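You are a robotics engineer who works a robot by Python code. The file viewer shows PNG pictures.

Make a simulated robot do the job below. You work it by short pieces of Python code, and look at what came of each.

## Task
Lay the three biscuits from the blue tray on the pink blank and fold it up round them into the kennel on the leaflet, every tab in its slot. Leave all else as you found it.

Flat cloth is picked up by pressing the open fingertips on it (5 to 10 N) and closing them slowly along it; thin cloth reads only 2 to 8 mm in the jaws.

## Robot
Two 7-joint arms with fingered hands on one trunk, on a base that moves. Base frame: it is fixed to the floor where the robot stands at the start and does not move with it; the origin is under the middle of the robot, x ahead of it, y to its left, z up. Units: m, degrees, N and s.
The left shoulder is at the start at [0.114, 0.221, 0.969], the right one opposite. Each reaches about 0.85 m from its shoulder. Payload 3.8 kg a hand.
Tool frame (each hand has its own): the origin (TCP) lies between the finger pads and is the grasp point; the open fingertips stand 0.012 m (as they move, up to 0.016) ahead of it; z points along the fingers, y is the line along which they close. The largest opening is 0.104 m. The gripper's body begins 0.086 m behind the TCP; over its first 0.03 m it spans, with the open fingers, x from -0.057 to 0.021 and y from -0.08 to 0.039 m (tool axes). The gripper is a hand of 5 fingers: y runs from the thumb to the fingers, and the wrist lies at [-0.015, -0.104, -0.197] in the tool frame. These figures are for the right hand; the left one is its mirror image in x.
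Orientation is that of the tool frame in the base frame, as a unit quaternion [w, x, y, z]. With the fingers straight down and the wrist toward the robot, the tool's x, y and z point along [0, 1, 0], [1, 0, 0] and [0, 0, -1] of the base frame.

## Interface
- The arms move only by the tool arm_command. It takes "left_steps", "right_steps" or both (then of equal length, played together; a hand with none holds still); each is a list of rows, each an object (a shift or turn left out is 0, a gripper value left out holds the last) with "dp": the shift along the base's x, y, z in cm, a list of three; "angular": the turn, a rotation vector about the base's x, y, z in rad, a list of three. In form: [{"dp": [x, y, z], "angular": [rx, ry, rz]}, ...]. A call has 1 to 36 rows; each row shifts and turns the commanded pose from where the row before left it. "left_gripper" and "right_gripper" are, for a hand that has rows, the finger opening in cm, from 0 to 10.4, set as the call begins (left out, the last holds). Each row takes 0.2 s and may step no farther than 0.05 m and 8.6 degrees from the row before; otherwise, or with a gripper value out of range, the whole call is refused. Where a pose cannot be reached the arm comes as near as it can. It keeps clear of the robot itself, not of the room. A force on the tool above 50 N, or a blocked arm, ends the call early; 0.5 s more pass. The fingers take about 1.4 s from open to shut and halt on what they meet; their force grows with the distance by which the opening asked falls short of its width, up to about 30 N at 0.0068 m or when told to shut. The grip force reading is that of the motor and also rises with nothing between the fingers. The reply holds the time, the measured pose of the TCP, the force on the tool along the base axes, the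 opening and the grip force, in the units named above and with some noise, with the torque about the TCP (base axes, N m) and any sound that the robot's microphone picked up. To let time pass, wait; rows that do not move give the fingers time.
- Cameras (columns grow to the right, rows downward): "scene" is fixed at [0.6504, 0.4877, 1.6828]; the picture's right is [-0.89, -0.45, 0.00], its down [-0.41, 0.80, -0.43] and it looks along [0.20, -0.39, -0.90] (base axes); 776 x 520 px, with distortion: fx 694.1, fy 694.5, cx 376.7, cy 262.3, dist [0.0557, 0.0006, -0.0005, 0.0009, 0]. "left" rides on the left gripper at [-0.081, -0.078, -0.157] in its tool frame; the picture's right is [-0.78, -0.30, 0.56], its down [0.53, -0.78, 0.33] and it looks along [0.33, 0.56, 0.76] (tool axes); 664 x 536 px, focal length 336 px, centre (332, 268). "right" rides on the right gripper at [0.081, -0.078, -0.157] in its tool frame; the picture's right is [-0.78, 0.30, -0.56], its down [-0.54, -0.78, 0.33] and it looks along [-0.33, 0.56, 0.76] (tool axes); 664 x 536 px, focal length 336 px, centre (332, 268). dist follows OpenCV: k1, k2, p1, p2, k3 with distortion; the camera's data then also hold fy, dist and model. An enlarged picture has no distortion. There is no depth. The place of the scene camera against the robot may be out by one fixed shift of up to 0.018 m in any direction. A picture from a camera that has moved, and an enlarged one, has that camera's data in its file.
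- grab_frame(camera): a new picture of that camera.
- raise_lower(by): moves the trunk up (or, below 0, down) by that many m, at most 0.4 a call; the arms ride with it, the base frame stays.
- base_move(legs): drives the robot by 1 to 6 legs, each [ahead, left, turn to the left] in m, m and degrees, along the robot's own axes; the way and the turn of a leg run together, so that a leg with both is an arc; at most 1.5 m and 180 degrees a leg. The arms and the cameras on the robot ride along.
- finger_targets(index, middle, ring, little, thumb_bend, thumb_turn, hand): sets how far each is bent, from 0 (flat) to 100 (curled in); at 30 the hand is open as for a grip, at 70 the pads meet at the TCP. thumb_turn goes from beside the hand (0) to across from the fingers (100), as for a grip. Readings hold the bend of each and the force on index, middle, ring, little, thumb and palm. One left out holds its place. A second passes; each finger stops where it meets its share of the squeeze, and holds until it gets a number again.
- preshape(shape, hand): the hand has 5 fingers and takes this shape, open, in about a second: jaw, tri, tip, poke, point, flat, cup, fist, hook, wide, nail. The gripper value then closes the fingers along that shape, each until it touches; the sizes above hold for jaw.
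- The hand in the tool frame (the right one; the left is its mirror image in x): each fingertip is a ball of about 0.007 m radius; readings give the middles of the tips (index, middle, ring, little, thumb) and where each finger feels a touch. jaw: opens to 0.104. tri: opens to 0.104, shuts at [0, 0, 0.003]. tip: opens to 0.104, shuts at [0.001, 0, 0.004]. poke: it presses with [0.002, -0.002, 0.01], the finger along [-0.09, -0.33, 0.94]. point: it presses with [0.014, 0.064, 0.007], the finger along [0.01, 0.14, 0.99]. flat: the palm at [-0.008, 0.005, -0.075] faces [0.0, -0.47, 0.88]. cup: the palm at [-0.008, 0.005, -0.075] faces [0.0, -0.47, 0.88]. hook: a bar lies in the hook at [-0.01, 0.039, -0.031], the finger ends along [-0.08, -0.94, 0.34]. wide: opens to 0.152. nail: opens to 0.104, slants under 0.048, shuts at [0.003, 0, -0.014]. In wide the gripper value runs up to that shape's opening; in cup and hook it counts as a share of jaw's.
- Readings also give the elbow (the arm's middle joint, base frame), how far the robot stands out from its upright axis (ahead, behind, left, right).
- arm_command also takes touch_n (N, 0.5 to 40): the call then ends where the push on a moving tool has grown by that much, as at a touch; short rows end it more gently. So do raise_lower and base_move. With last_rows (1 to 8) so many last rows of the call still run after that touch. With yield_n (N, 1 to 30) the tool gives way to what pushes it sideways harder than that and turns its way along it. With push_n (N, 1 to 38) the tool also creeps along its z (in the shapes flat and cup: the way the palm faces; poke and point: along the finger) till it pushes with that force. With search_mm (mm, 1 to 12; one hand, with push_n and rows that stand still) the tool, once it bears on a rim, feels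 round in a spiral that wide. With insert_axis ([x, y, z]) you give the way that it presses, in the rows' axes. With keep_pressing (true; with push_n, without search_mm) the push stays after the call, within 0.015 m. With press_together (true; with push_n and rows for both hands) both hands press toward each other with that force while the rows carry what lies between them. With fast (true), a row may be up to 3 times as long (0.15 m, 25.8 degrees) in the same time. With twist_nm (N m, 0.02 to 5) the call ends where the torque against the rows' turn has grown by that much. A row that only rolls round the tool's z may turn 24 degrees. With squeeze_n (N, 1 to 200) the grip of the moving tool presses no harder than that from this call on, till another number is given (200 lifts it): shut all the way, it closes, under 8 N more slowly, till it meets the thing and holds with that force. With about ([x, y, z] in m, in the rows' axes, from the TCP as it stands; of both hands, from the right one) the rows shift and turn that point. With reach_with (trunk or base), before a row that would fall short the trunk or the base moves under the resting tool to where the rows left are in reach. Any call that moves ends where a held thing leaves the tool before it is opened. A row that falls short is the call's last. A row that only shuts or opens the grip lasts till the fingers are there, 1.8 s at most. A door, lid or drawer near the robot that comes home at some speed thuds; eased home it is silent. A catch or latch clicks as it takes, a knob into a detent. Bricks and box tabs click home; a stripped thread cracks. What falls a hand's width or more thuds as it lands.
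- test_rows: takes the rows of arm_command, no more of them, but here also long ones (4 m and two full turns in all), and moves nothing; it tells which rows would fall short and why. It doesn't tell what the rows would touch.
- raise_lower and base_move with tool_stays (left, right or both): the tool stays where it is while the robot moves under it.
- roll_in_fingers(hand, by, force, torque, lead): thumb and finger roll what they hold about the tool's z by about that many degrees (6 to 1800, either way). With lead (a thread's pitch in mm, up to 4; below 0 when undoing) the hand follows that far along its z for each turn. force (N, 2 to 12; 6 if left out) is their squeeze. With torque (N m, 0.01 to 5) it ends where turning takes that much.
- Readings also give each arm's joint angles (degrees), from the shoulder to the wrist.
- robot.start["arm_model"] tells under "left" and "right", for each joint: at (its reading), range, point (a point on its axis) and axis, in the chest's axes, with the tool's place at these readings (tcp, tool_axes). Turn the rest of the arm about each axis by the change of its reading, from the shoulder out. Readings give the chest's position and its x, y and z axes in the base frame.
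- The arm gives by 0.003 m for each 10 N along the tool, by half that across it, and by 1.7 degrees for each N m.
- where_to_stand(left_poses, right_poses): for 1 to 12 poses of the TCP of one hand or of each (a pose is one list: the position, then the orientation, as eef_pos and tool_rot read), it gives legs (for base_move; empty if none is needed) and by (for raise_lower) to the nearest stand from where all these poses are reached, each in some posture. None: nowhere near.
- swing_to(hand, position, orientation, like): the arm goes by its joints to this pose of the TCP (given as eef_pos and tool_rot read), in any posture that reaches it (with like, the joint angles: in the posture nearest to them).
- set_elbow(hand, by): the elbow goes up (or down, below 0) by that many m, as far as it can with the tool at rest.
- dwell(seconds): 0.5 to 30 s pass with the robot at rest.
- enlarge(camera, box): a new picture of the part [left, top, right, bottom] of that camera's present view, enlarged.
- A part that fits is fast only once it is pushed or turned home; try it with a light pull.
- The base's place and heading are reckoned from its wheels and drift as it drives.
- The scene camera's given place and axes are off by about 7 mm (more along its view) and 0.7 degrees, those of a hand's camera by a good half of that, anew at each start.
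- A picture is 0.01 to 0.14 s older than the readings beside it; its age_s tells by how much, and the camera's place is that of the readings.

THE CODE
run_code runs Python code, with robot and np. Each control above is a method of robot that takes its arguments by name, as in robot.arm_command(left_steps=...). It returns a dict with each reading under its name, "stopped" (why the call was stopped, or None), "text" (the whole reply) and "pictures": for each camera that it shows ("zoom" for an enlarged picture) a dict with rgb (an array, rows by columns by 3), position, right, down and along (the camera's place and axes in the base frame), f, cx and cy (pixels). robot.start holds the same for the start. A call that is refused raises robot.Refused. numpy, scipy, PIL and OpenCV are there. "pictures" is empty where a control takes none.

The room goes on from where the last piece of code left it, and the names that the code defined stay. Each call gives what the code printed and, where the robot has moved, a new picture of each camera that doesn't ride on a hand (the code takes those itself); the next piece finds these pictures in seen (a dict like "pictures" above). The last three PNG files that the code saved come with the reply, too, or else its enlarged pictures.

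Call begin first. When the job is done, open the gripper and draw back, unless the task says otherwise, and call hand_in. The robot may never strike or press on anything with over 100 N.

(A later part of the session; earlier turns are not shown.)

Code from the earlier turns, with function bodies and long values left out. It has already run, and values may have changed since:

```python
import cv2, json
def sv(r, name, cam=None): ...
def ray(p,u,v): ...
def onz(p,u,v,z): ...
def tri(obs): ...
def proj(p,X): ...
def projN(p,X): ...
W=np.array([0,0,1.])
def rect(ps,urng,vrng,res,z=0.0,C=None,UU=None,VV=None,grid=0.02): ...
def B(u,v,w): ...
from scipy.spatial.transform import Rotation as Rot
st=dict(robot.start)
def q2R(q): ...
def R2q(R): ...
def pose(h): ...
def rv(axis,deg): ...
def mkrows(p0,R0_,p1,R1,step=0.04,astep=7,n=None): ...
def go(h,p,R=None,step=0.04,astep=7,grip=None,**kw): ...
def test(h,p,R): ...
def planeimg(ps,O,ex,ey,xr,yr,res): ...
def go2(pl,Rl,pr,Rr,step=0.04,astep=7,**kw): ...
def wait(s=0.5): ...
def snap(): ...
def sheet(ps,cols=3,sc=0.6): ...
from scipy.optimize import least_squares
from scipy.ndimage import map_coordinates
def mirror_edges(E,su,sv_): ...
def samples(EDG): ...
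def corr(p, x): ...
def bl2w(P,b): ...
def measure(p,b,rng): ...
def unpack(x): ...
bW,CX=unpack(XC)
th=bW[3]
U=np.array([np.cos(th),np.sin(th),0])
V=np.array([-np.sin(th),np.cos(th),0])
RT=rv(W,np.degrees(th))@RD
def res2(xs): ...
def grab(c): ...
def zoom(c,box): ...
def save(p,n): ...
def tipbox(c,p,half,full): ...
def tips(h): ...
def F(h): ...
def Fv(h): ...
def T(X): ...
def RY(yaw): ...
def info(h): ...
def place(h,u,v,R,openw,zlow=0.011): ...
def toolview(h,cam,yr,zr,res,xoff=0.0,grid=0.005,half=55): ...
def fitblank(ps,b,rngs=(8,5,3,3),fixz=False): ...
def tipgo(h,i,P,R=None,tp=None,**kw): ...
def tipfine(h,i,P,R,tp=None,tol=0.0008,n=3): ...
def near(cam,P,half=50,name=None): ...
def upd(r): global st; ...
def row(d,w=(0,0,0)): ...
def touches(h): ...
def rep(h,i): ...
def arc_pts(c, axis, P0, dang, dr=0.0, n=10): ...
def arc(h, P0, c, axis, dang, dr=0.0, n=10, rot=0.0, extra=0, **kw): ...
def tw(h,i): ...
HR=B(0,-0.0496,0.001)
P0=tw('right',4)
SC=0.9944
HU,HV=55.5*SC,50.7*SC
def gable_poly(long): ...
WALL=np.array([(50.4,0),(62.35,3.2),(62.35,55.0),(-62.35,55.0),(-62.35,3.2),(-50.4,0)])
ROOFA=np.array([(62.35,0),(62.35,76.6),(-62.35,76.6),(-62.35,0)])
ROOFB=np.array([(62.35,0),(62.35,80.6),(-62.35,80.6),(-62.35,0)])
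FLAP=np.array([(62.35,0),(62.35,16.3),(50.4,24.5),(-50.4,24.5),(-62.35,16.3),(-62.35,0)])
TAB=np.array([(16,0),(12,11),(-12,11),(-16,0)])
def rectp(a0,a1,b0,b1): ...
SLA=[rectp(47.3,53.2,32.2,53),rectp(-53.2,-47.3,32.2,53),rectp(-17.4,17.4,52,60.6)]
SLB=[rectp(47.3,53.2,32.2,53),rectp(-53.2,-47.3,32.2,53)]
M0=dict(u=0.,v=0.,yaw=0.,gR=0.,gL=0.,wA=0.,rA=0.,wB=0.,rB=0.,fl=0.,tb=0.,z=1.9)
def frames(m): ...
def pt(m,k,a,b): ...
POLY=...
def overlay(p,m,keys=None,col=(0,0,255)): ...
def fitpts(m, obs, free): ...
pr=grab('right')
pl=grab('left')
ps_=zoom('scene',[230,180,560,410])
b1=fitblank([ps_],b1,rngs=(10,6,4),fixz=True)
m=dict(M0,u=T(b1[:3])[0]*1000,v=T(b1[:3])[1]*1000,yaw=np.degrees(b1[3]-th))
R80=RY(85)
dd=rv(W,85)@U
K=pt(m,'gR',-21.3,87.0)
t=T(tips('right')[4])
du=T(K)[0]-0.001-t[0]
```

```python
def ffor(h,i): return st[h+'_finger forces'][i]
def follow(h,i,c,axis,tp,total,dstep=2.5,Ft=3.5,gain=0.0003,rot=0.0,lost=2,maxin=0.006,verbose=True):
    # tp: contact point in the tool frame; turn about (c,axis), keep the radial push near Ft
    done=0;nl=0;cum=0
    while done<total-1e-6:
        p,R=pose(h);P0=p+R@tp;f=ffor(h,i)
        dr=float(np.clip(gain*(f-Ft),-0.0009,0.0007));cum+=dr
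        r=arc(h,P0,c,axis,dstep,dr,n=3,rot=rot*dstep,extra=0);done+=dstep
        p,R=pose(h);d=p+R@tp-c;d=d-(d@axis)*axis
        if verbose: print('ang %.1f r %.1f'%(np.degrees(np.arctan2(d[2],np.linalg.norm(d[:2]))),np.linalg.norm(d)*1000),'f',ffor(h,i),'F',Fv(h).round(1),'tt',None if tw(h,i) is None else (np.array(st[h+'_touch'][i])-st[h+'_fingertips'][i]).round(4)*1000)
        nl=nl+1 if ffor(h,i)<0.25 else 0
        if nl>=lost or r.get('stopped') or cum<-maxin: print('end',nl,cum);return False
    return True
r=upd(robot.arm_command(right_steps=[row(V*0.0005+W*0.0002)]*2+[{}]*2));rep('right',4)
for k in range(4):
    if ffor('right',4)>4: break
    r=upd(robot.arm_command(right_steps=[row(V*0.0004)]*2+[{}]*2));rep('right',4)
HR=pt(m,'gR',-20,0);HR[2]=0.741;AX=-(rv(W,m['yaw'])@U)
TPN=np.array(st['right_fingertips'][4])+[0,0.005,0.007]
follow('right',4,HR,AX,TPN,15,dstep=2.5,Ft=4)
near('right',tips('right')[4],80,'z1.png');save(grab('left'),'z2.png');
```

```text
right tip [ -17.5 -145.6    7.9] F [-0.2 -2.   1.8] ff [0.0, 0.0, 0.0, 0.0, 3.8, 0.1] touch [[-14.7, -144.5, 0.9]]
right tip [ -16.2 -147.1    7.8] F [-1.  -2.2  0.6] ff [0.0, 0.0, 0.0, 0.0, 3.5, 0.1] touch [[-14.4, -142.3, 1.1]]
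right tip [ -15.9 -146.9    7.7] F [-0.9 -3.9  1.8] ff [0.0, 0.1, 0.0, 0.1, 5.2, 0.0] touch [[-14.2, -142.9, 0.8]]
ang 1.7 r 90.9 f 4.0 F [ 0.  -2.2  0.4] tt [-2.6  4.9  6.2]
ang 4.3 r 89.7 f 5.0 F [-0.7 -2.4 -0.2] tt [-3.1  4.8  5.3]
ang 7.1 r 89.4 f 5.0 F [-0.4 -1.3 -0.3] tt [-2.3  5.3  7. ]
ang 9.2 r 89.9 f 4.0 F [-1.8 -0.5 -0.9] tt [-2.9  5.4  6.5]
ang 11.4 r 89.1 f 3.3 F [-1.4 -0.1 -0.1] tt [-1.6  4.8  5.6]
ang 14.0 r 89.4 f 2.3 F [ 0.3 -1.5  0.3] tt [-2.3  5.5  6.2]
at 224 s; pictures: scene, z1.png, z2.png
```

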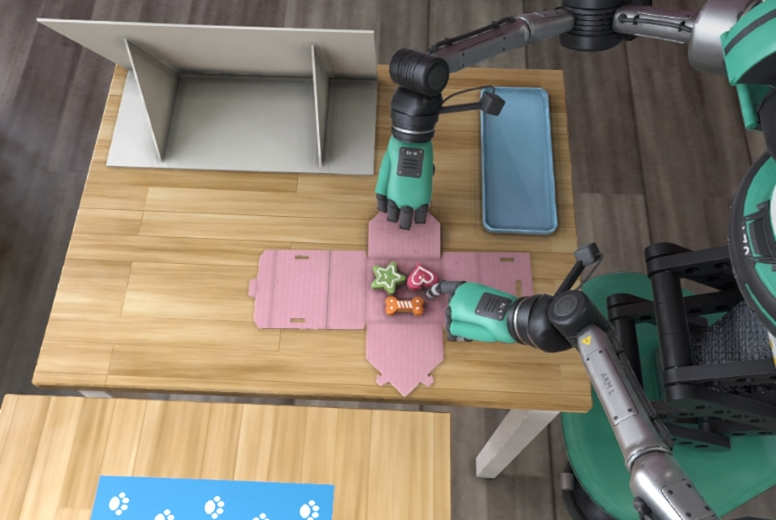

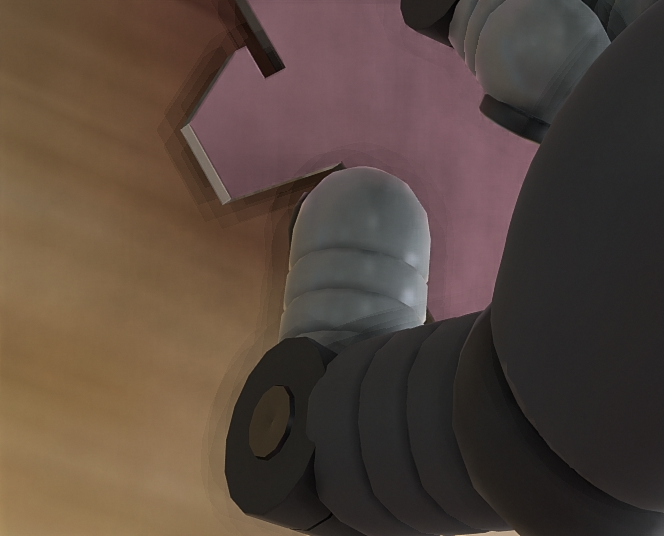

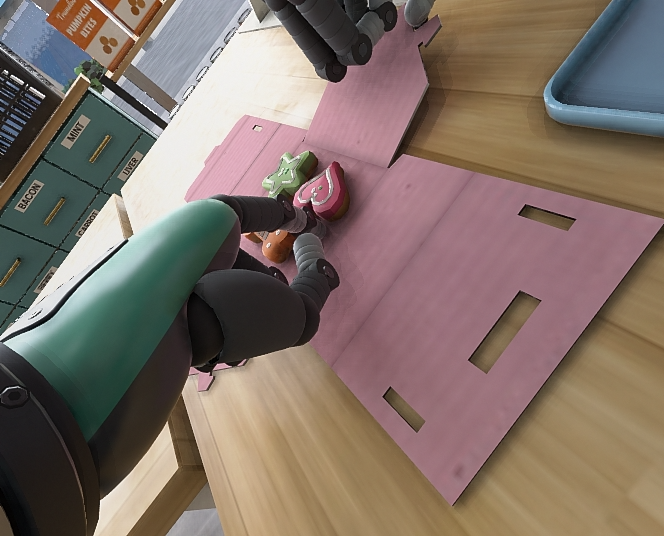

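```python
ok=follow('right',4,HR,AX,TPN,42,dstep=3,Ft=3.2,rot=0.4,maxin=0.008)
save(grab('right'),'z1.png');save(grab('left'),'z2.png');rep('left',0)
```

```text
ang 17.3 r 89.5 f 2.5 F [-0.8 -1.7 -0.5] tt [-2.9  5.5  6.4]
ang 20.3 r 89.2 f 2.8 F [ 0.7 -1.7  0.9] tt [-1.2  5.2  7.7]
ang 23.0 r 89.2 f 3.2 F [-0.3 -0.9  0. ] tt [-2.2  5.8  7.3]
ang 26.2 r 89.6 f 2.5 F [-0.2 -0.5  0. ] tt [-1.   5.3  6.7]
ang 29.1 r 88.8 f 2.6 F [ 0.8 -0.6 -0.7] tt [-1.7  6.3  8. ]
ang 31.7 r 87.2 f 3.9 F [ 0.8 -1.8  1. ] tt [0.6 6.2 6.9]
ang 36.3 r 88.5 f 2.3 F [-0.  -0.8  0.4] tt [0.3 5.7 6.6]
ang 39.4 r 89.1 f 3.2 F [-0.5 -2.2  1. ] tt [1.7 6.  6.6]
ang 41.1 r 88.9 f 4.0 F [-0.1 -2.4  1.6] tt [2.1 6.  6.1]
ang 44.2 r 89.3 f 2.9 F [ 1.1 -2.1 -0.3] tt [1.9 5.5 6.8]
ang 47.2 r 89.1 f 4.3 F [ 0.8 -2.   1.8] tt [2.8 5.2 6.3]
ang 51.1 r 87.5 f 2.7 F [-0.6 -1.6  0.6] tt [3.4 4.1 6.9]
ang 54.0 r 87.9 f 3.1 F [ 0.4 -2.1  1.5] tt [4.2 5.1 6.6]
ang 56.2 r 88.0 f 2.8 F [ 0.1 -0.7  0.3] tt [1.9 6.5 6.9]
left tip [-39.2   7.9   6.8] F [-1.2  1.4 10.2] ff [10.1, 0.1, 0.2, 0.1, 0.0, 0.0] touch [[-38.5, 6.3, 1.8]]
at 238 s; pictures: scene, z1.png, z2.png
```

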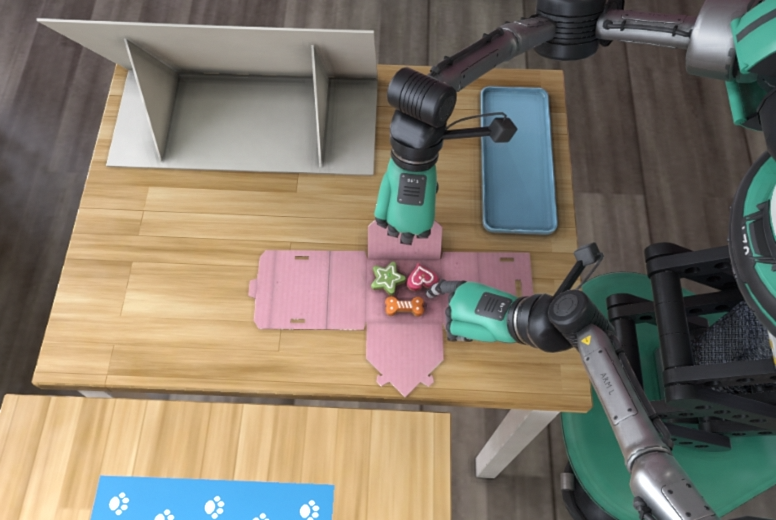

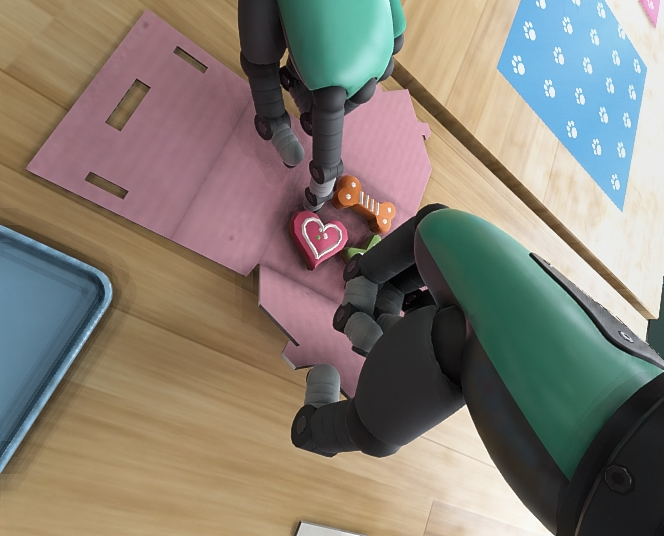

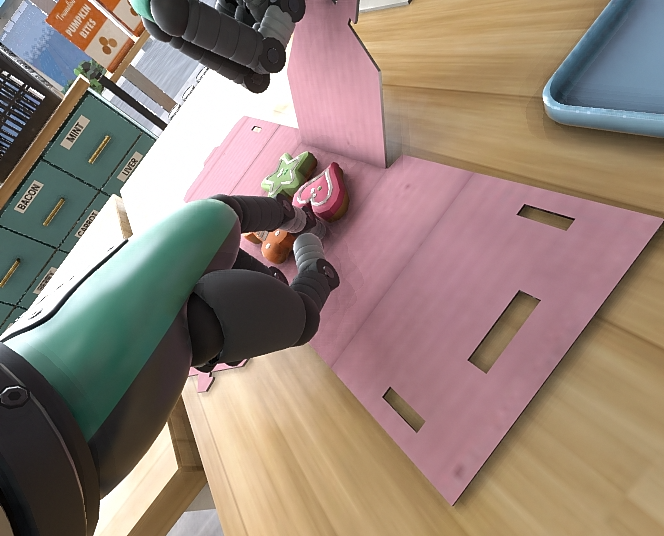

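```python
ok=follow('right',4,HR,AX,TPN,24,dstep=3,Ft=2.5,rot=0.2,maxin=0.008)
pl0=grab('left')
p,R=pose('right')
go('right',p+0.035*W-0.012*V,R,step=0.004)
go('right',p+0.06*W-0.04*V-0.04*U,RY(60),step=0.02)
wait(1.0)
pl=grab('left');pr=grab('right');ps_=zoom('scene',[330,180,480,340])
sheet([pl0,pl],2,1).save('z1.png');save(pr,'z2.png');save(ps_,'z3.png')
```

```text
ang 59.9 r 89.0 f 3.3 F [ 0.6 -1.3  1.1] tt [1.9 5.2 6.5]
ang 62.3 r 89.2 f 1.6 F [-0.3 -0.9  0.3] tt [-1.3  5.9  5.8]
ang 64.5 r 90.2 f 2.9 F [-1.1 -1.2  1.8] tt [-0.1  4.7  5.9]
ang 67.5 r 89.4 f 0.8 F [ 0.3 -0.3 -0.7] tt [-0.2  4.5  7.1]
ang 72.1 r 90.2 f 2.6 F [ 1.  -1.2  1. ] tt [1.9 4.4 6.8]
ang 74.9 r 89.3 f 3.3 F [-1.2 -1.4  2.8] tt [2.2 5.1 6.7]
ang 77.6 r 90.1 f 2.2 F [ 0.5 -0.9  1.2] tt [3.2 4.9 7. ]
ang 80.0 r 89.4 f 2.3 F [ 0.7 -0.8  1.1] tt [2.9 4.8 6.7]
at 250 s; pictures: scene, z1.png, z2.png, z3.png
```

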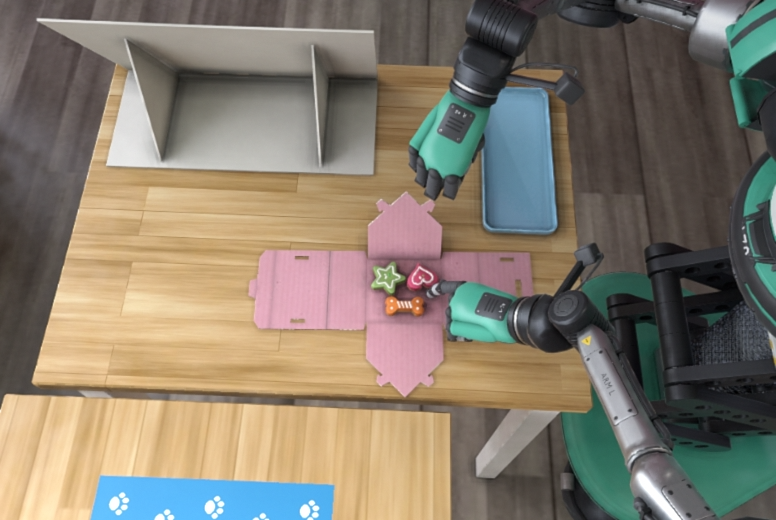

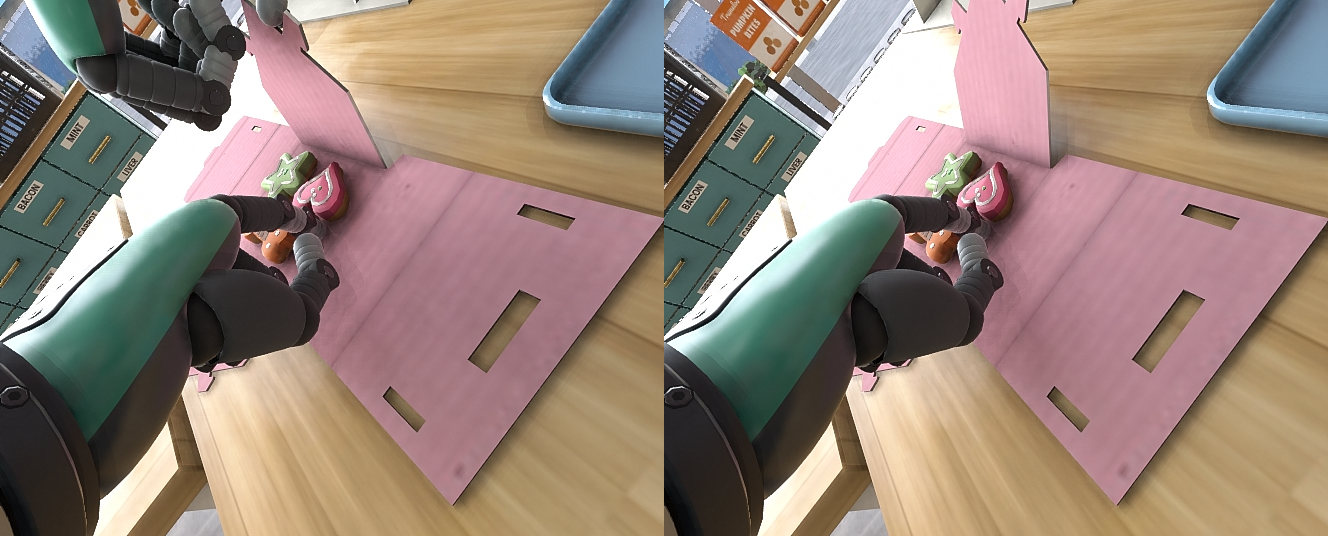

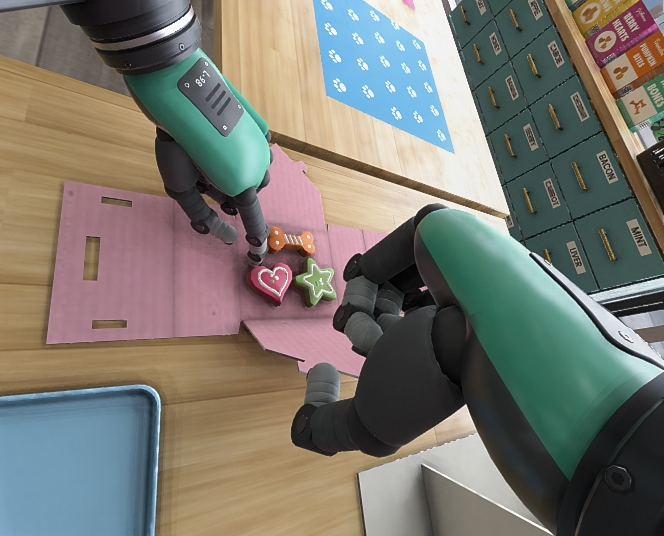

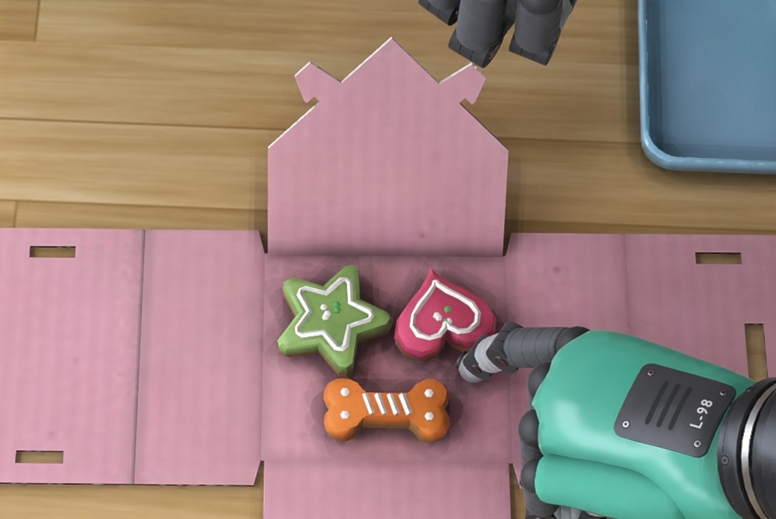

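```python
def scenefit(m,keys=None):
    z=zoom('scene',[230,170,560,410])
    b=np.array(bW);b[:2]=B(m['u']/1000,m['v']/1000,0)[:2];b[3]=th+np.radians(m['yaw'])
    b=fitblank([z],b,rngs=(10,6,4),fixz=True)
    return dict(m,u=T(b[:3])[0]*1000,v=T(b[:3])[1]*1000,yaw=np.degrees(b[3]-th))
m=scenefit(m)
fitpts(m,[(pl0,'gR',-53.9,54.3,349,90)],['gR'])
fitpts(m,[(pl,'gR',-53.9,54.3,1046-664,70)],['gR'])
m=fitpts(m,[(ps_,'gR',0,108,392,37),(ps_,'gR',-53.9,54.3,508,151),(ps_,'gR',53.9,54.3,268,147)],['gR'])
sheet([overlay(pr,m),overlay(pl,m)],2,1).save('z1.png')
```

```text
fit [133] med 0.16 uvz [1.8 1.3 1.9] yaw 1.89
{'gR': 80.1} res mm [-0. -0.]
{'gR': 54.98} res mm [0.1 0.3]
{'gR': 6.56} res mm [-3.8  1.2 -3.9 -2.6  0.3 -1.7]
at 250 s; pictures: z1.png
```

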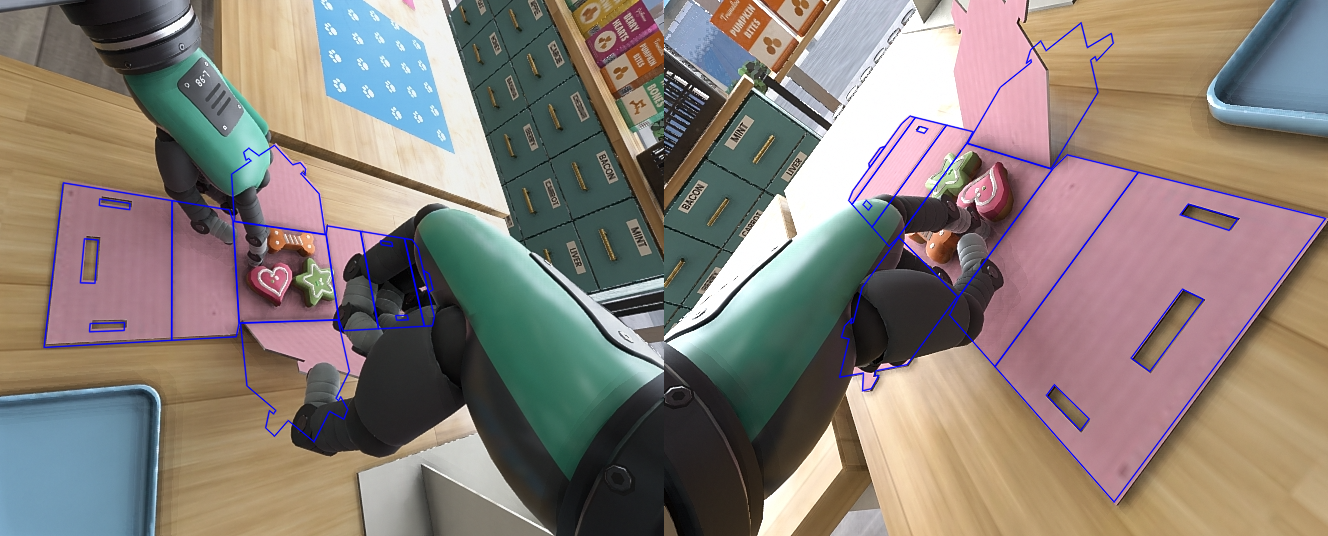

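```python
def edge_list(k):
    # (panel, start, end, a point inside)
    if k in('gR','gL'):
        E=[]
        for s in(1,-1):
            E+=[(k,(s*53.9,6),(s*53.9,52)),(k,(s*52,56.2),(s*35,73.2)),(k,(s*19,89),(s*2,106))]
        return [(a,b,c,(0,40)) for a,b,c in E]
    if k in('wA','wB'): return [(k,(s*62.35,6),(s*62.35,52),(0,25)) for s in(1,-1)]
    if k=='rA': return [(k,(s*62.35,3),(s*62.35,74),(0,25)) for s in(1,-1)]+[(k,(-60,76.6),(60,76.6),(0,25))]
    if k=='rB': return [(k,(s*62.35,3),(s*62.35,78),(0,25)) for s in(1,-1)]
    if k=='fl': return [(k,(s*20,24.5),(s*48,24.5),(0,5)) for s in(1,-1)]+[(k,(s*62.35,2),(s*62.35,15),(0,5)) for s in(1,-1)]
def esamples(keys,sp=5):
    o=[]
    for k in keys:
        for kk,a,b,c in edge_list(k):
            a=np.array(a,float);b=np.array(b,float);L=np.linalg.norm(b-a);t=(b-a)/L;n=np.array([t[1],-t[0]])
            if n@(np.array(c)-a)>0:n=-n
            for s in np.linspace(0,L,max(3,int(L/sp))): o.append((kk,a+s*t,t,n))
    return o
def epos(m,S,dt=0,dn=0):
    f=frames(m);return np.array([f[k][0]+(f[k][1]*(a+dt*t+dn*n)[0]+f[k][2]*(a+dt*t+dn*n)[1])/1000 for k,a,t,n in S])
def emeasure(p,m,S,rngmm):
    X=epos(m,S);x=np.stack(projN(p,X),1);x2=np.stack(projN(p,epos(m,S,dn=1)),1);x3=np.stack(projN(p,epos(m,S,dt=1)),1)
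    t=x3-x;t/=np.linalg.norm(t,axis=1)[:,None];n=np.stack([t[:,1],-t[:,0]],1);n*=np.sign(np.sum(n*(x2-x),1))[:,None]
    im=p['rgb'].astype(float);h,w=im.shape[:2];out=[];dep=(X-p['position'])@p['along']
    for i in range(len(x)):
        if dep[i]<0.03: continue
        rng=max(2.5,rngmm/1000*p['f']/dep[i]);ss=np.arange(-rng,rng+.01,0.25)
        q=x[i]+ss[:,None]*n[i]
        if q.min()<1 or q[:,0].max()>w-2 or q[:,1].max()>h-2: continue
        col=np.stack([map_coordinates(im[...,k],[q[:,1],q[:,0]],order=1) for k in range(3)],1)
        c0=col[:4].mean(0)
        if not(c0[2]-c0[1]>4 and c0[0]-c0[1]>18): continue
        d=np.linalg.norm(col-c0,axis=1);k=np.argmax(d>22)
        if d[k]<=22: continue
        pk=d[k:k+7].max();thr=pk/2;k=np.argmax(d>thr)
        if k==0: continue
        s=ss[k-1]+0.25*(thr-d[k-1])/(d[k]-d[k-1])
        out.append((i,*(x[i]+s*n[i]),*n[i],dep[i]/p['f']*1000))
    return np.array(out)
def efit(ps,m,keys,free,rngs=(5,3,2,1.5),quiet=False):
    S=esamples(keys);m=dict(m)
    for rg in rngs:
        Ms=[emeasure(p,m,S,rg) for p in ps]
        if sum(len(a) for a in Ms)<4: print('no edges');return m
        def rs(y):
            X=epos(dict(m,**dict(zip(free,y))),S)
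            return np.concatenate([np.sum((np.stack(projN(p,X[a[:,0].astype(int)]),1)-a[:,1:3])*a[:,3:5],1)*a[:,5] for p,a in zip(ps,Ms) if len(a)]+[(y-y0)*0.02])
        y0=np.array([m[k] for k in free],float)
        s=least_squares(rs,y0,loss='cauchy',f_scale=0.3,diff_step=None);m.update(zip(free,map(float,s.x)))
    if not quiet: print({k:round(m[k],2) for k in free},'n',[len(a) for a in Ms],'med mm %.2f'%np.median(np.abs(s.fun)))
    return m
m['gR']=55
mL=efit([pl],m,['wA','rA','wB','rB'],['u','v','yaw','z'])
mL=efit([pl],mL,['gR'],['gR'])
efit([pl0],dict(mL,gR=80),['gR'],['gR'])
efit([ps_],m,['gR'],['gR'])
wait(10);pl=grab('left');efit([pl],mL,['gR'],['gR']);
```

```text
{'u': 0.55, 'v': 1.38, 'yaw': 1.86, 'z': 2.79} n [85] med mm 0.05
{'gR': 55.92} n [27] med mm 0.34
{'gR': 82.55} n [32] med mm 0.56
{'gR': 56.42} n [34] med mm 0.11
{'gR': 55.89} n [27] med mm 0.38
at 260 s; pictures: scene
```

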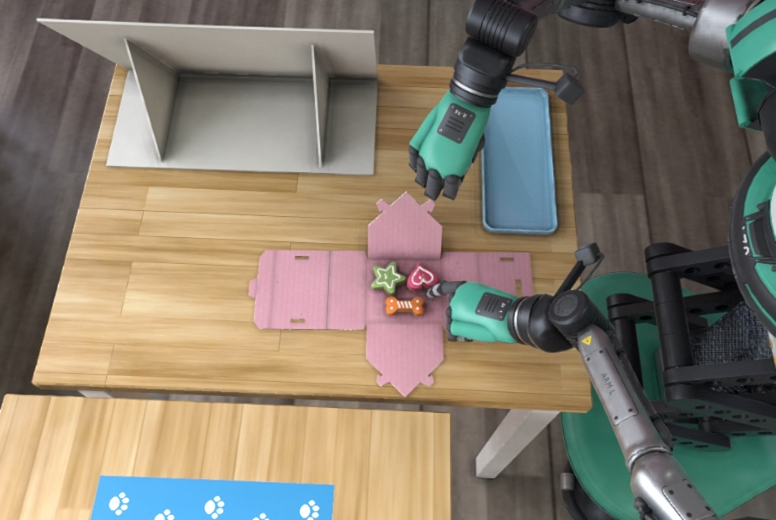

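```python
def frames(m,mid=False):
    hd=m.get('hd',0.9)/1000
    Rb=rv(W,m['yaw']);eu=Rb@U;ev=Rb@V;O=B(m['u']/1000,m['v']/1000,m['z']/1000)-hd*W
    def d(e,a): return e*np.cos(np.radians(a))+W*np.sin(np.radians(a))
    def n(e,a): return (0 if mid else hd)*d(e,a+90)
    f={}
    f['base']=(O+n(eu,0),eu,ev)
    f['gR']=(O-ev*HV/1000+n(-ev,m['gR']),eu,d(-ev,m['gR']));f['gL']=(O+ev*HV/1000+n(ev,m['gL']),eu,d(ev,m['gL']))
    for s,k in((-1,'A'),(1,'B')):
        o=O+s*eu*HU/1000;a=m['w'+k];f['w'+k]=(o+n(s*eu,a),ev,d(s*eu,a))
        o=o+d(s*eu,a)*0.055;a+=m['r'+k];f['r'+k]=(o+n(s*eu,a),ev,d(s*eu,a))
        if k=='B':
            o=o+d(eu,a)*0.0806;a+=m['fl'];f['fl']=(o+n(eu,a),ev,d(eu,a))
            o=o+d(eu,a)*0.0245;a+=m['tb'];f['tb']=(o+n(eu,a),ev,d(eu,a))
    return f
mL['hd']=0.5;m['hd']=0.9
efit([pl],mL,['gR'],['gR','hd']);efit([pl0],dict(mL,gR=81),['gR'],['gR','hd'])
zl=near('left',pt(mL,'gR',-50,25),70);mz=efit([zl],mL,['gR'],['gR','hd']);save(overlay(zl,mz),'z1.png');save(zl,'z2.png')
```

```text
{'gR': 55.35, 'hd': 1.6} n [26] med mm 0.19
{'gR': 81.7, 'hd': 1.37} n [34] med mm 0.14
{'gR': 54.74, 'hd': 2.5} n [9] med mm 0.01
at 260 s; pictures: z1.png, z2.png
```

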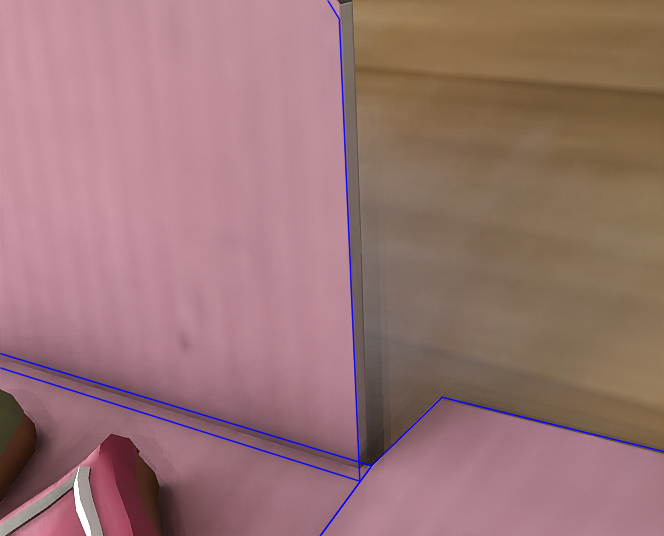

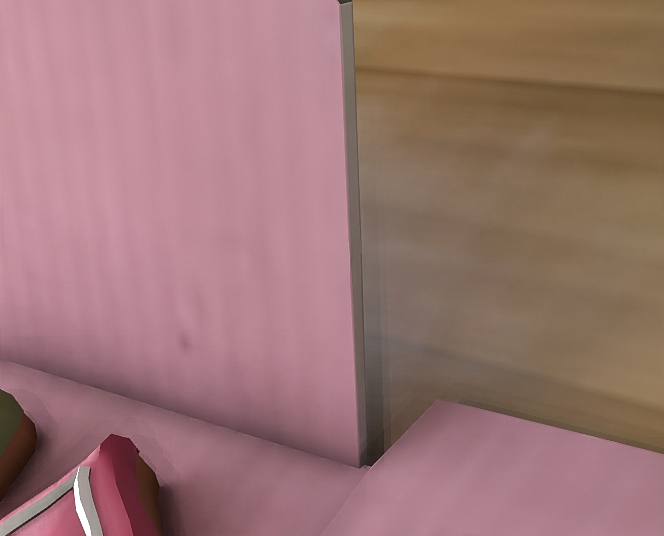

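```python
M0['hd']=1.0;m['hd']=1.0;mL['hd']=1.0
def ballpos(m,k,ang,a,r,off=8.5):
    # centre of a ball lying on the outer face of panel k when its hinge angle is ang
    mm=dict(m);mm[k]=ang;o,e1,e2=frames(mm,mid=True)[k];o2,_,_=frames(mm)[k];n=(o2-o)/np.linalg.norm(o2-o)
    return o+e1*a/1000+e2*r/1000-n*off/1000
def path(h,i,Ps,R=None,tp=None,extra=0,**kw):
    p,R0_=pose(h);t=np.array(st[h+'_fingertips'][i]) if tp is None else np.array(tp)
    Rs=R if isinstance(R,list) else [R0_ if R is None else R]*len(Ps)
    rows=[];pp=p;Rp=R0_
    for P,Rn in zip(Ps,Rs):
        pn=P-Rn@t;rows.append(row(pn-pp,Rot.from_matrix(Rn@Rp.T).as_rotvec()));pp=pn;Rp=Rn
    rows+=[{}]*extra
    while rows:
        r=upd(robot.arm_command(**{h+'_steps':rows[:36]},**kw));rows=rows[36:]
        if r.get('stopped'):break
    return r
def measR(m0,k,guess,cam,flat=('wA','rA','wB','rB'),rngs=(8,5,3,2,1.5)):
    p=grab(cam);mm=efit([p],m0,list(flat),['u','v','yaw','z'],quiet=True)
    mm=efit([p],dict(mm,**{k:guess}),[k],[k],rngs=rngs);return mm,p
RG=RY(70)
P=ballpos(m,'gR',46,0,97)
print(T(P),T(tips('right')[4]))
tipgo('right',4,P-0.035*V+0.07*W,RG,step=0.02)
tipgo('right',4,P-0.035*V+0.0*W,RG,step=0.015)
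tipgo('right',4,P,RG,step=0.01);rep('right',4)
for a0,a1 in((46,66),(66,86),(86,108)):
    path('right',4,[ballpos(m,'gR',a,0,97) for a in np.linspace(a0,a1,9)[1:]],RG,extra=2);rep('right',4)
    mm,ph=measR(mL,'gR',a1,'left')
path('right',4,[ballpos(m,'gR',a,0,97) for a in np.linspace(108,70,13)[1:]],RG,extra=2);rep('right',4)
m2,pl=measR(mL,'gR',81,'left')
sheet([overlay(ph,mm,['gR']),overlay(pl,m2,['gR'])],2,1).save('z1.png')
```

```text
[ 0.0059 -0.1225  0.0648] [-0.071  -0.1092  0.1508]
right tip [   5.1 -121.6   66.2] F [ 0.  -0.4  0. ] ff [0.0, 0.0, 0.1, 0.0, 0.0, 0.0] touch []
right tip [  4.3 -96.7  84.8] F [ 0.1  0.9 -0.8] ff [0.1, 0.1, 0.0, 0.1, 0.3, 0.0] touch []
{'gR': 65.66} n [29] med mm 0.20
right tip [  4.8 -63.5  96.5] F [-0.1  0.  -0.7] ff [0.1, 0.0, 0.1, 0.0, 0.4, 0.0] touch [[5.6, -56.9, 97.6]]
{'gR': 85.86} n [32] med mm 0.21
right tip [  3.1 -27.8  95.1] F [-0.3 -0.4 -0.2] ff [0.0, 0.1, 0.0, 0.0, 0.5, 0.0] touch [[0.8, -21.3, 87.3]]
{'gR': 107.6} n [30] med mm 0.13
right tip [  3.3 -90.   91.7] F [-0.6 -0.4 -0.7] ff [0.0, 0.0, 0.0, 0.1, 0.0, 0.0] touch []
{'gR': 70.8} n [29] med mm 0.18
at 274 s; pictures: scene, z1.png
```

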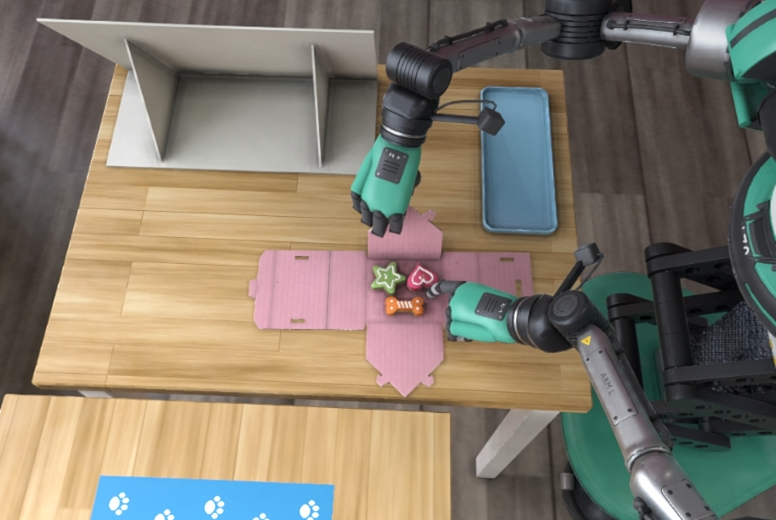

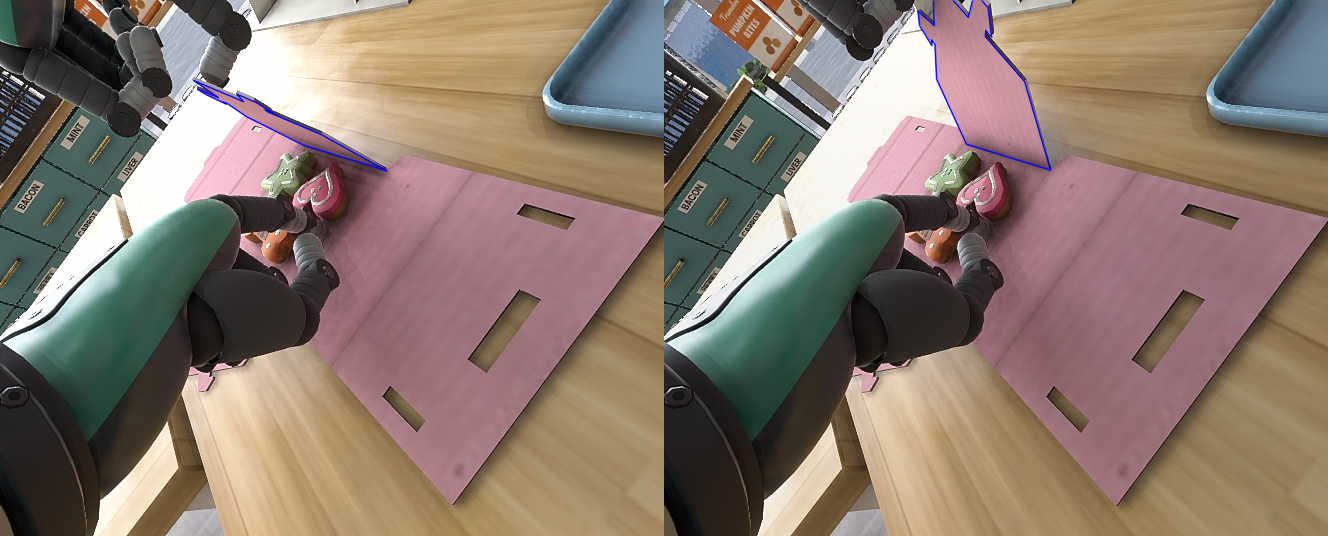

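```python
path('right',4,[ballpos(m,'gR',a,0,97) for a in np.linspace(70,58,5)[1:]],RG,extra=2);rep('right',4)
m2,pl=measR(mL,'gR',70,'left')
wait(5)
m2,pl=measR(mL,'gR',70,'left')
```

```text
right tip [   6.9 -108.4   78.1] F [-0.1  1.3  0. ] ff [0.1, 0.0, 0.0, 0.0, 0.0, 0.0] touch []
{'gR': 64.86} n [28] med mm 0.22
{'gR': 64.82} n [27] med mm 0.23
at 281 s; pictures: scene
```

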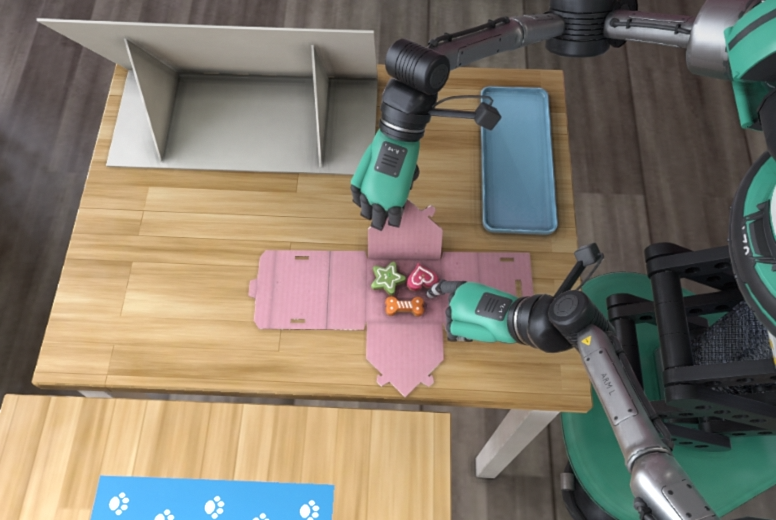

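```python
path('right',4,[ballpos(m,'gR',a,0,97) for a in np.linspace(58,108,17)[1:]],RG,extra=2);rep('right',4)
mm,ph=measR(mL,'gR',108,'left')
for k in range(4):
    wait(5);print(ffor('right',4),Fv('right').round(2))
path('right',4,[ballpos(m,'gR',a,0,97) for a in np.linspace(108,58,17)[1:]],RG,extra=2);rep('right',4)
m2,pl=measR(mL,'gR',68,'left',rngs=(12,8,5,3,2,1.5))
save(overlay(pl,m2,['gR']),'z1.png')
```

```text
right tip [  3.1 -25.4  95.6] F [0.3 0.4 1.1] ff [0.0, 0.0, 0.0, 0.0, 0.4, 0.1] touch [[0.8, -19.9, 88.0]]
{'gR': 115.0} n [18] med mm 0.22
0.4 [-0.21 -0.67  1.1 ]
0.2 [ 0.36 -0.17  0.5 ]
0.3 [ 0.14 -0.4   0.1 ]
0.3 [0.4  0.14 1.2 ]
right tip [   4.  -107.6   76.8] F [-0.  -0.1  0.3] ff [0.2, 0.0, 0.1, 0.0, 0.0, 0.1] touch []
{'gR': 65.15} n [27] med mm 0.22
at 308 s; pictures: scene, z1.png
```

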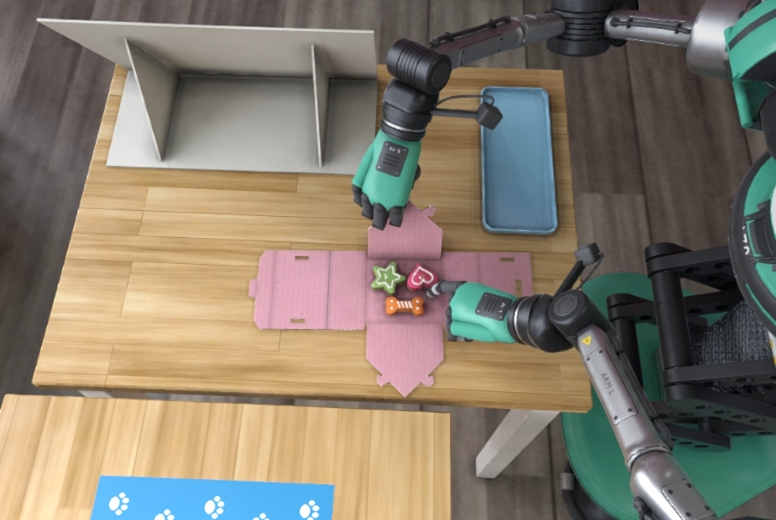

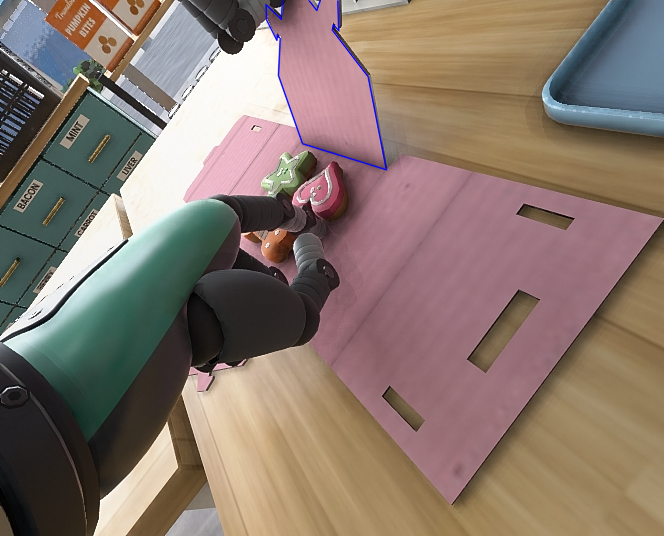

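```python
m['gR']=65.0
P=tips('right')[4]
tipgo('right',4,P-0.03*V+0.01*W,RG,step=0.01)
tipgo('right',4,P-0.035*V+0.08*W-0.02*U,RG,step=0.02)
go('right',B(-0.17,-0.14,0.15),RY(10))
upd(robot.arm_command(right_steps=[{}],squeeze_n=200))
upd(robot.preshape(shape='point',hand='right'))
# lift the left pin
p,R=pose('left');go('left',p+0.02*W,R,step=0.004);go('left',p+0.09*W,R,step=0.02)
go('left',B(-0.03,0.19,0.12),RY(-70))
upd(robot.preshape(shape='nail',hand='left'))
upd(robot.arm_command(left_steps=[{},{}],left_gripper=4))
upd(robot.finger_targets(hand='left',index=93))
print(st['left_fingertips'],st['left_bend'],st['left_joint angles'])
m=scenefit(m)
save(zoom('scene',[330,180,480,340]),'z1.png')
```

```text
go right err mm 19.9 deg 6.4
  go left err mm 5.1 deg 1.4
[[-0.0056, -0.004, -0.0327], [0.0088, -0.0046, -0.0467], [0.0253, -0.0067, -0.0547], [0.0373, -0.007, -0.062], [-0.0018, -0.0274, -0.0151]] [85.0, 93.0, 95.0, 96.0, 43.0, 100.0] [-36.3, 117.1, 58.4, 103.3, 128.1, -56.8, -41.5]
fit [138] med 0.15 uvz [-0.1  2.4  1.9] yaw 1.96
at 323 s; pictures: scene, z1.png
```

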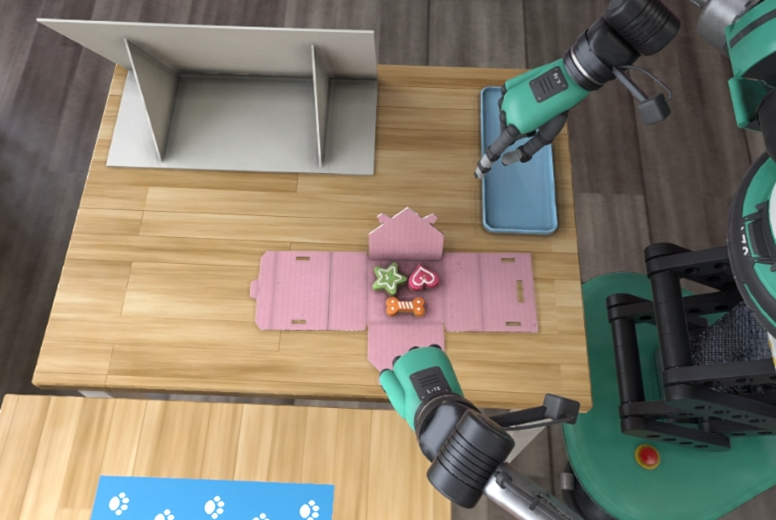

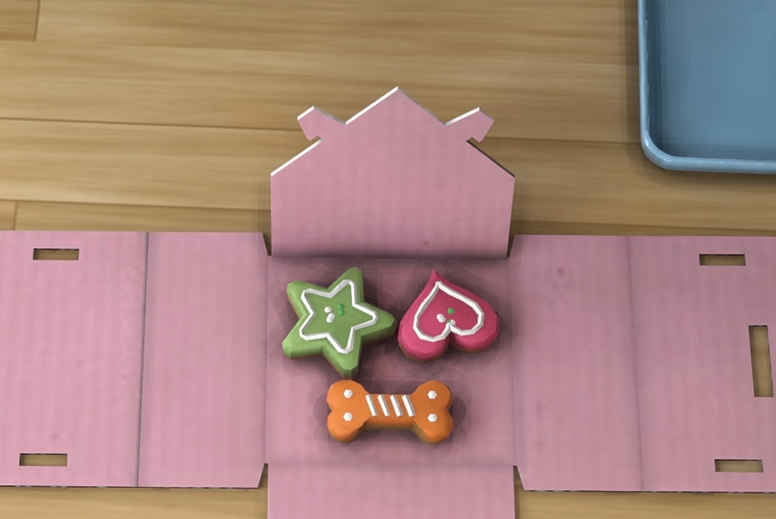

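```python
RPR=rv(W,8)@rv(V,-3)@RT
PIN=pt(m,'base',-44,13);PIN[2]=0.74
t=np.array(st['right_fingertips'][0])
print(test('right',PIN+0.14*W-RPR@t,RPR));print(test('right',PIN+0.01*W-RPR@t,RPR))
print(st['right_joint angles'],T(st['right_elbow']))
```

```text
every row is in reach
right fingertips at the last pose, as now bent (base frame): [[0.746, 0.118, 0.88], [0.698, 0.057, 0.934], [0.704, 0.042, 0.937], [0.71, 0.032, 0.942], [0.716, 0.102, 0.905]]
every row is in reach
right fingertips at the last pose, as now bent (base frame): [[0.746, 0.117, 0.75], [0.698, 0.057, 0.804], [0.704, 0.042, 0.807], [0.711, 0.032, 0.812], [0.716, 0.102, 0.775]]
[82.6, 58.5, -41.7, 143.8, 69.3, -97.2, 55.7] [-0.313  -0.4684  0.2018]
at 323 s; pictures: scene
```

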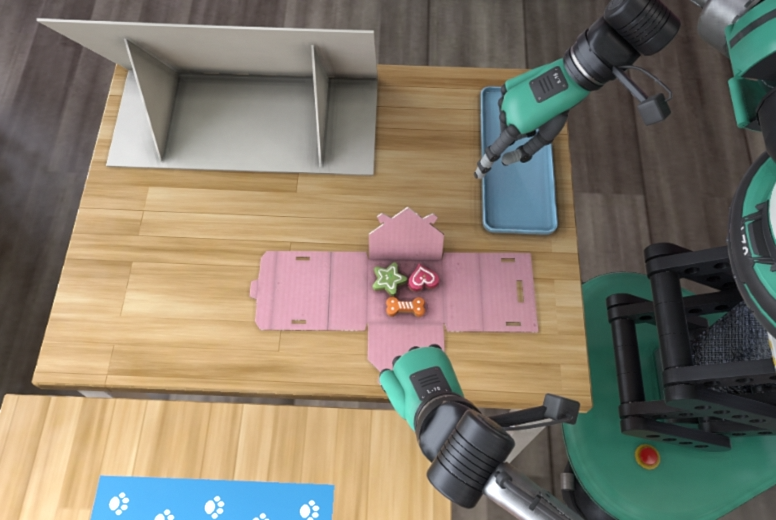

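```python
RPR=rv(W,2)@rv(V,-3)@RT
tipgo('right',0,PIN+0.14*W-0.01*U,RPR,step=0.02)
tipgo('right',0,PIN+0.03*W-0.002*U,RPR,step=0.015)
tipfine('right',0,PIN+0.02*W,RPR);rep('right',0)
tipgo('right',0,PIN+0.004*W,RPR,step=0.001,touch_n=2);rep('right',0)
r=upd(robot.arm_command(right_steps=[{}]*6,push_n=9,keep_pressing=True));rep('right',0)
pl=grab('left')
m=efit([pl],m,['wA','rA','wB','rB','gL'],['u','v','yaw'])
RGL=RY(-88);dd=rv(W,-88)@U
K=pt(m,'gL',-21.3,87.0);K[2]=0.740;print(T(K))
print(test('left',K-dd*0.02+0.01*W-RGL@np.array(st['left_fingertips'][4]),RGL))
tipgo('left',4,K-dd*0.017+0.03*W,RGL,step=0.02,astep=5)
tipfine('left',4,K-dd*0.017+0.014*W,RGL);rep('left',4)
near('left',K,55,'z1.png');save(grab('right'),'z2.png')
```

```text
right tip [-45.2  14.3  22. ] F [ 0.4 -0.8  0.2] ff [0.1, 0.0, 0.1, 0.0, 0.1, 0.0] touch []
STOPPED: stopped in row 17 (right hand): the force on the tool changed by as much as was asked; the commanded pose now 
right tip [-45.4  11.7   7.1] F [ 0.4  1.6 -0.1] ff [0.6, 0.0, 0.0, 0.0, 0.0, 0.1] touch [[-44.4, 11.6, 2.4]]
right tip [-45.1  14.1   6.2] F [-2.2 -2.   7.1] ff [7.8, 0.1, 0.0, 0.1, 0.1, 0.0] touch [[-42.9, 14.8, 1.4]]
{'u': 0.92, 'v': 0.06, 'yaw': 1.77} n [116] med mm 0.25
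[-0.0246  0.1367  0.    ]
every row is in reach
left fingertips at the last pose, as now bent (base frame): [[0.706, 0.243, 0.778], [0.723, 0.24, 0.78], [0.736, 0.25, 0.788], [0.746, 0.257, 0.795], [0.702, 0.256, 0.748]]
left tip [-25.3 153.8  13.5] F [0.3 0.4 0.8] ff [0.1, 0.1, 0.1, 0.0, 0.1, 0.1] touch []
at 340 s; pictures: scene, z1.png, z2.png
```

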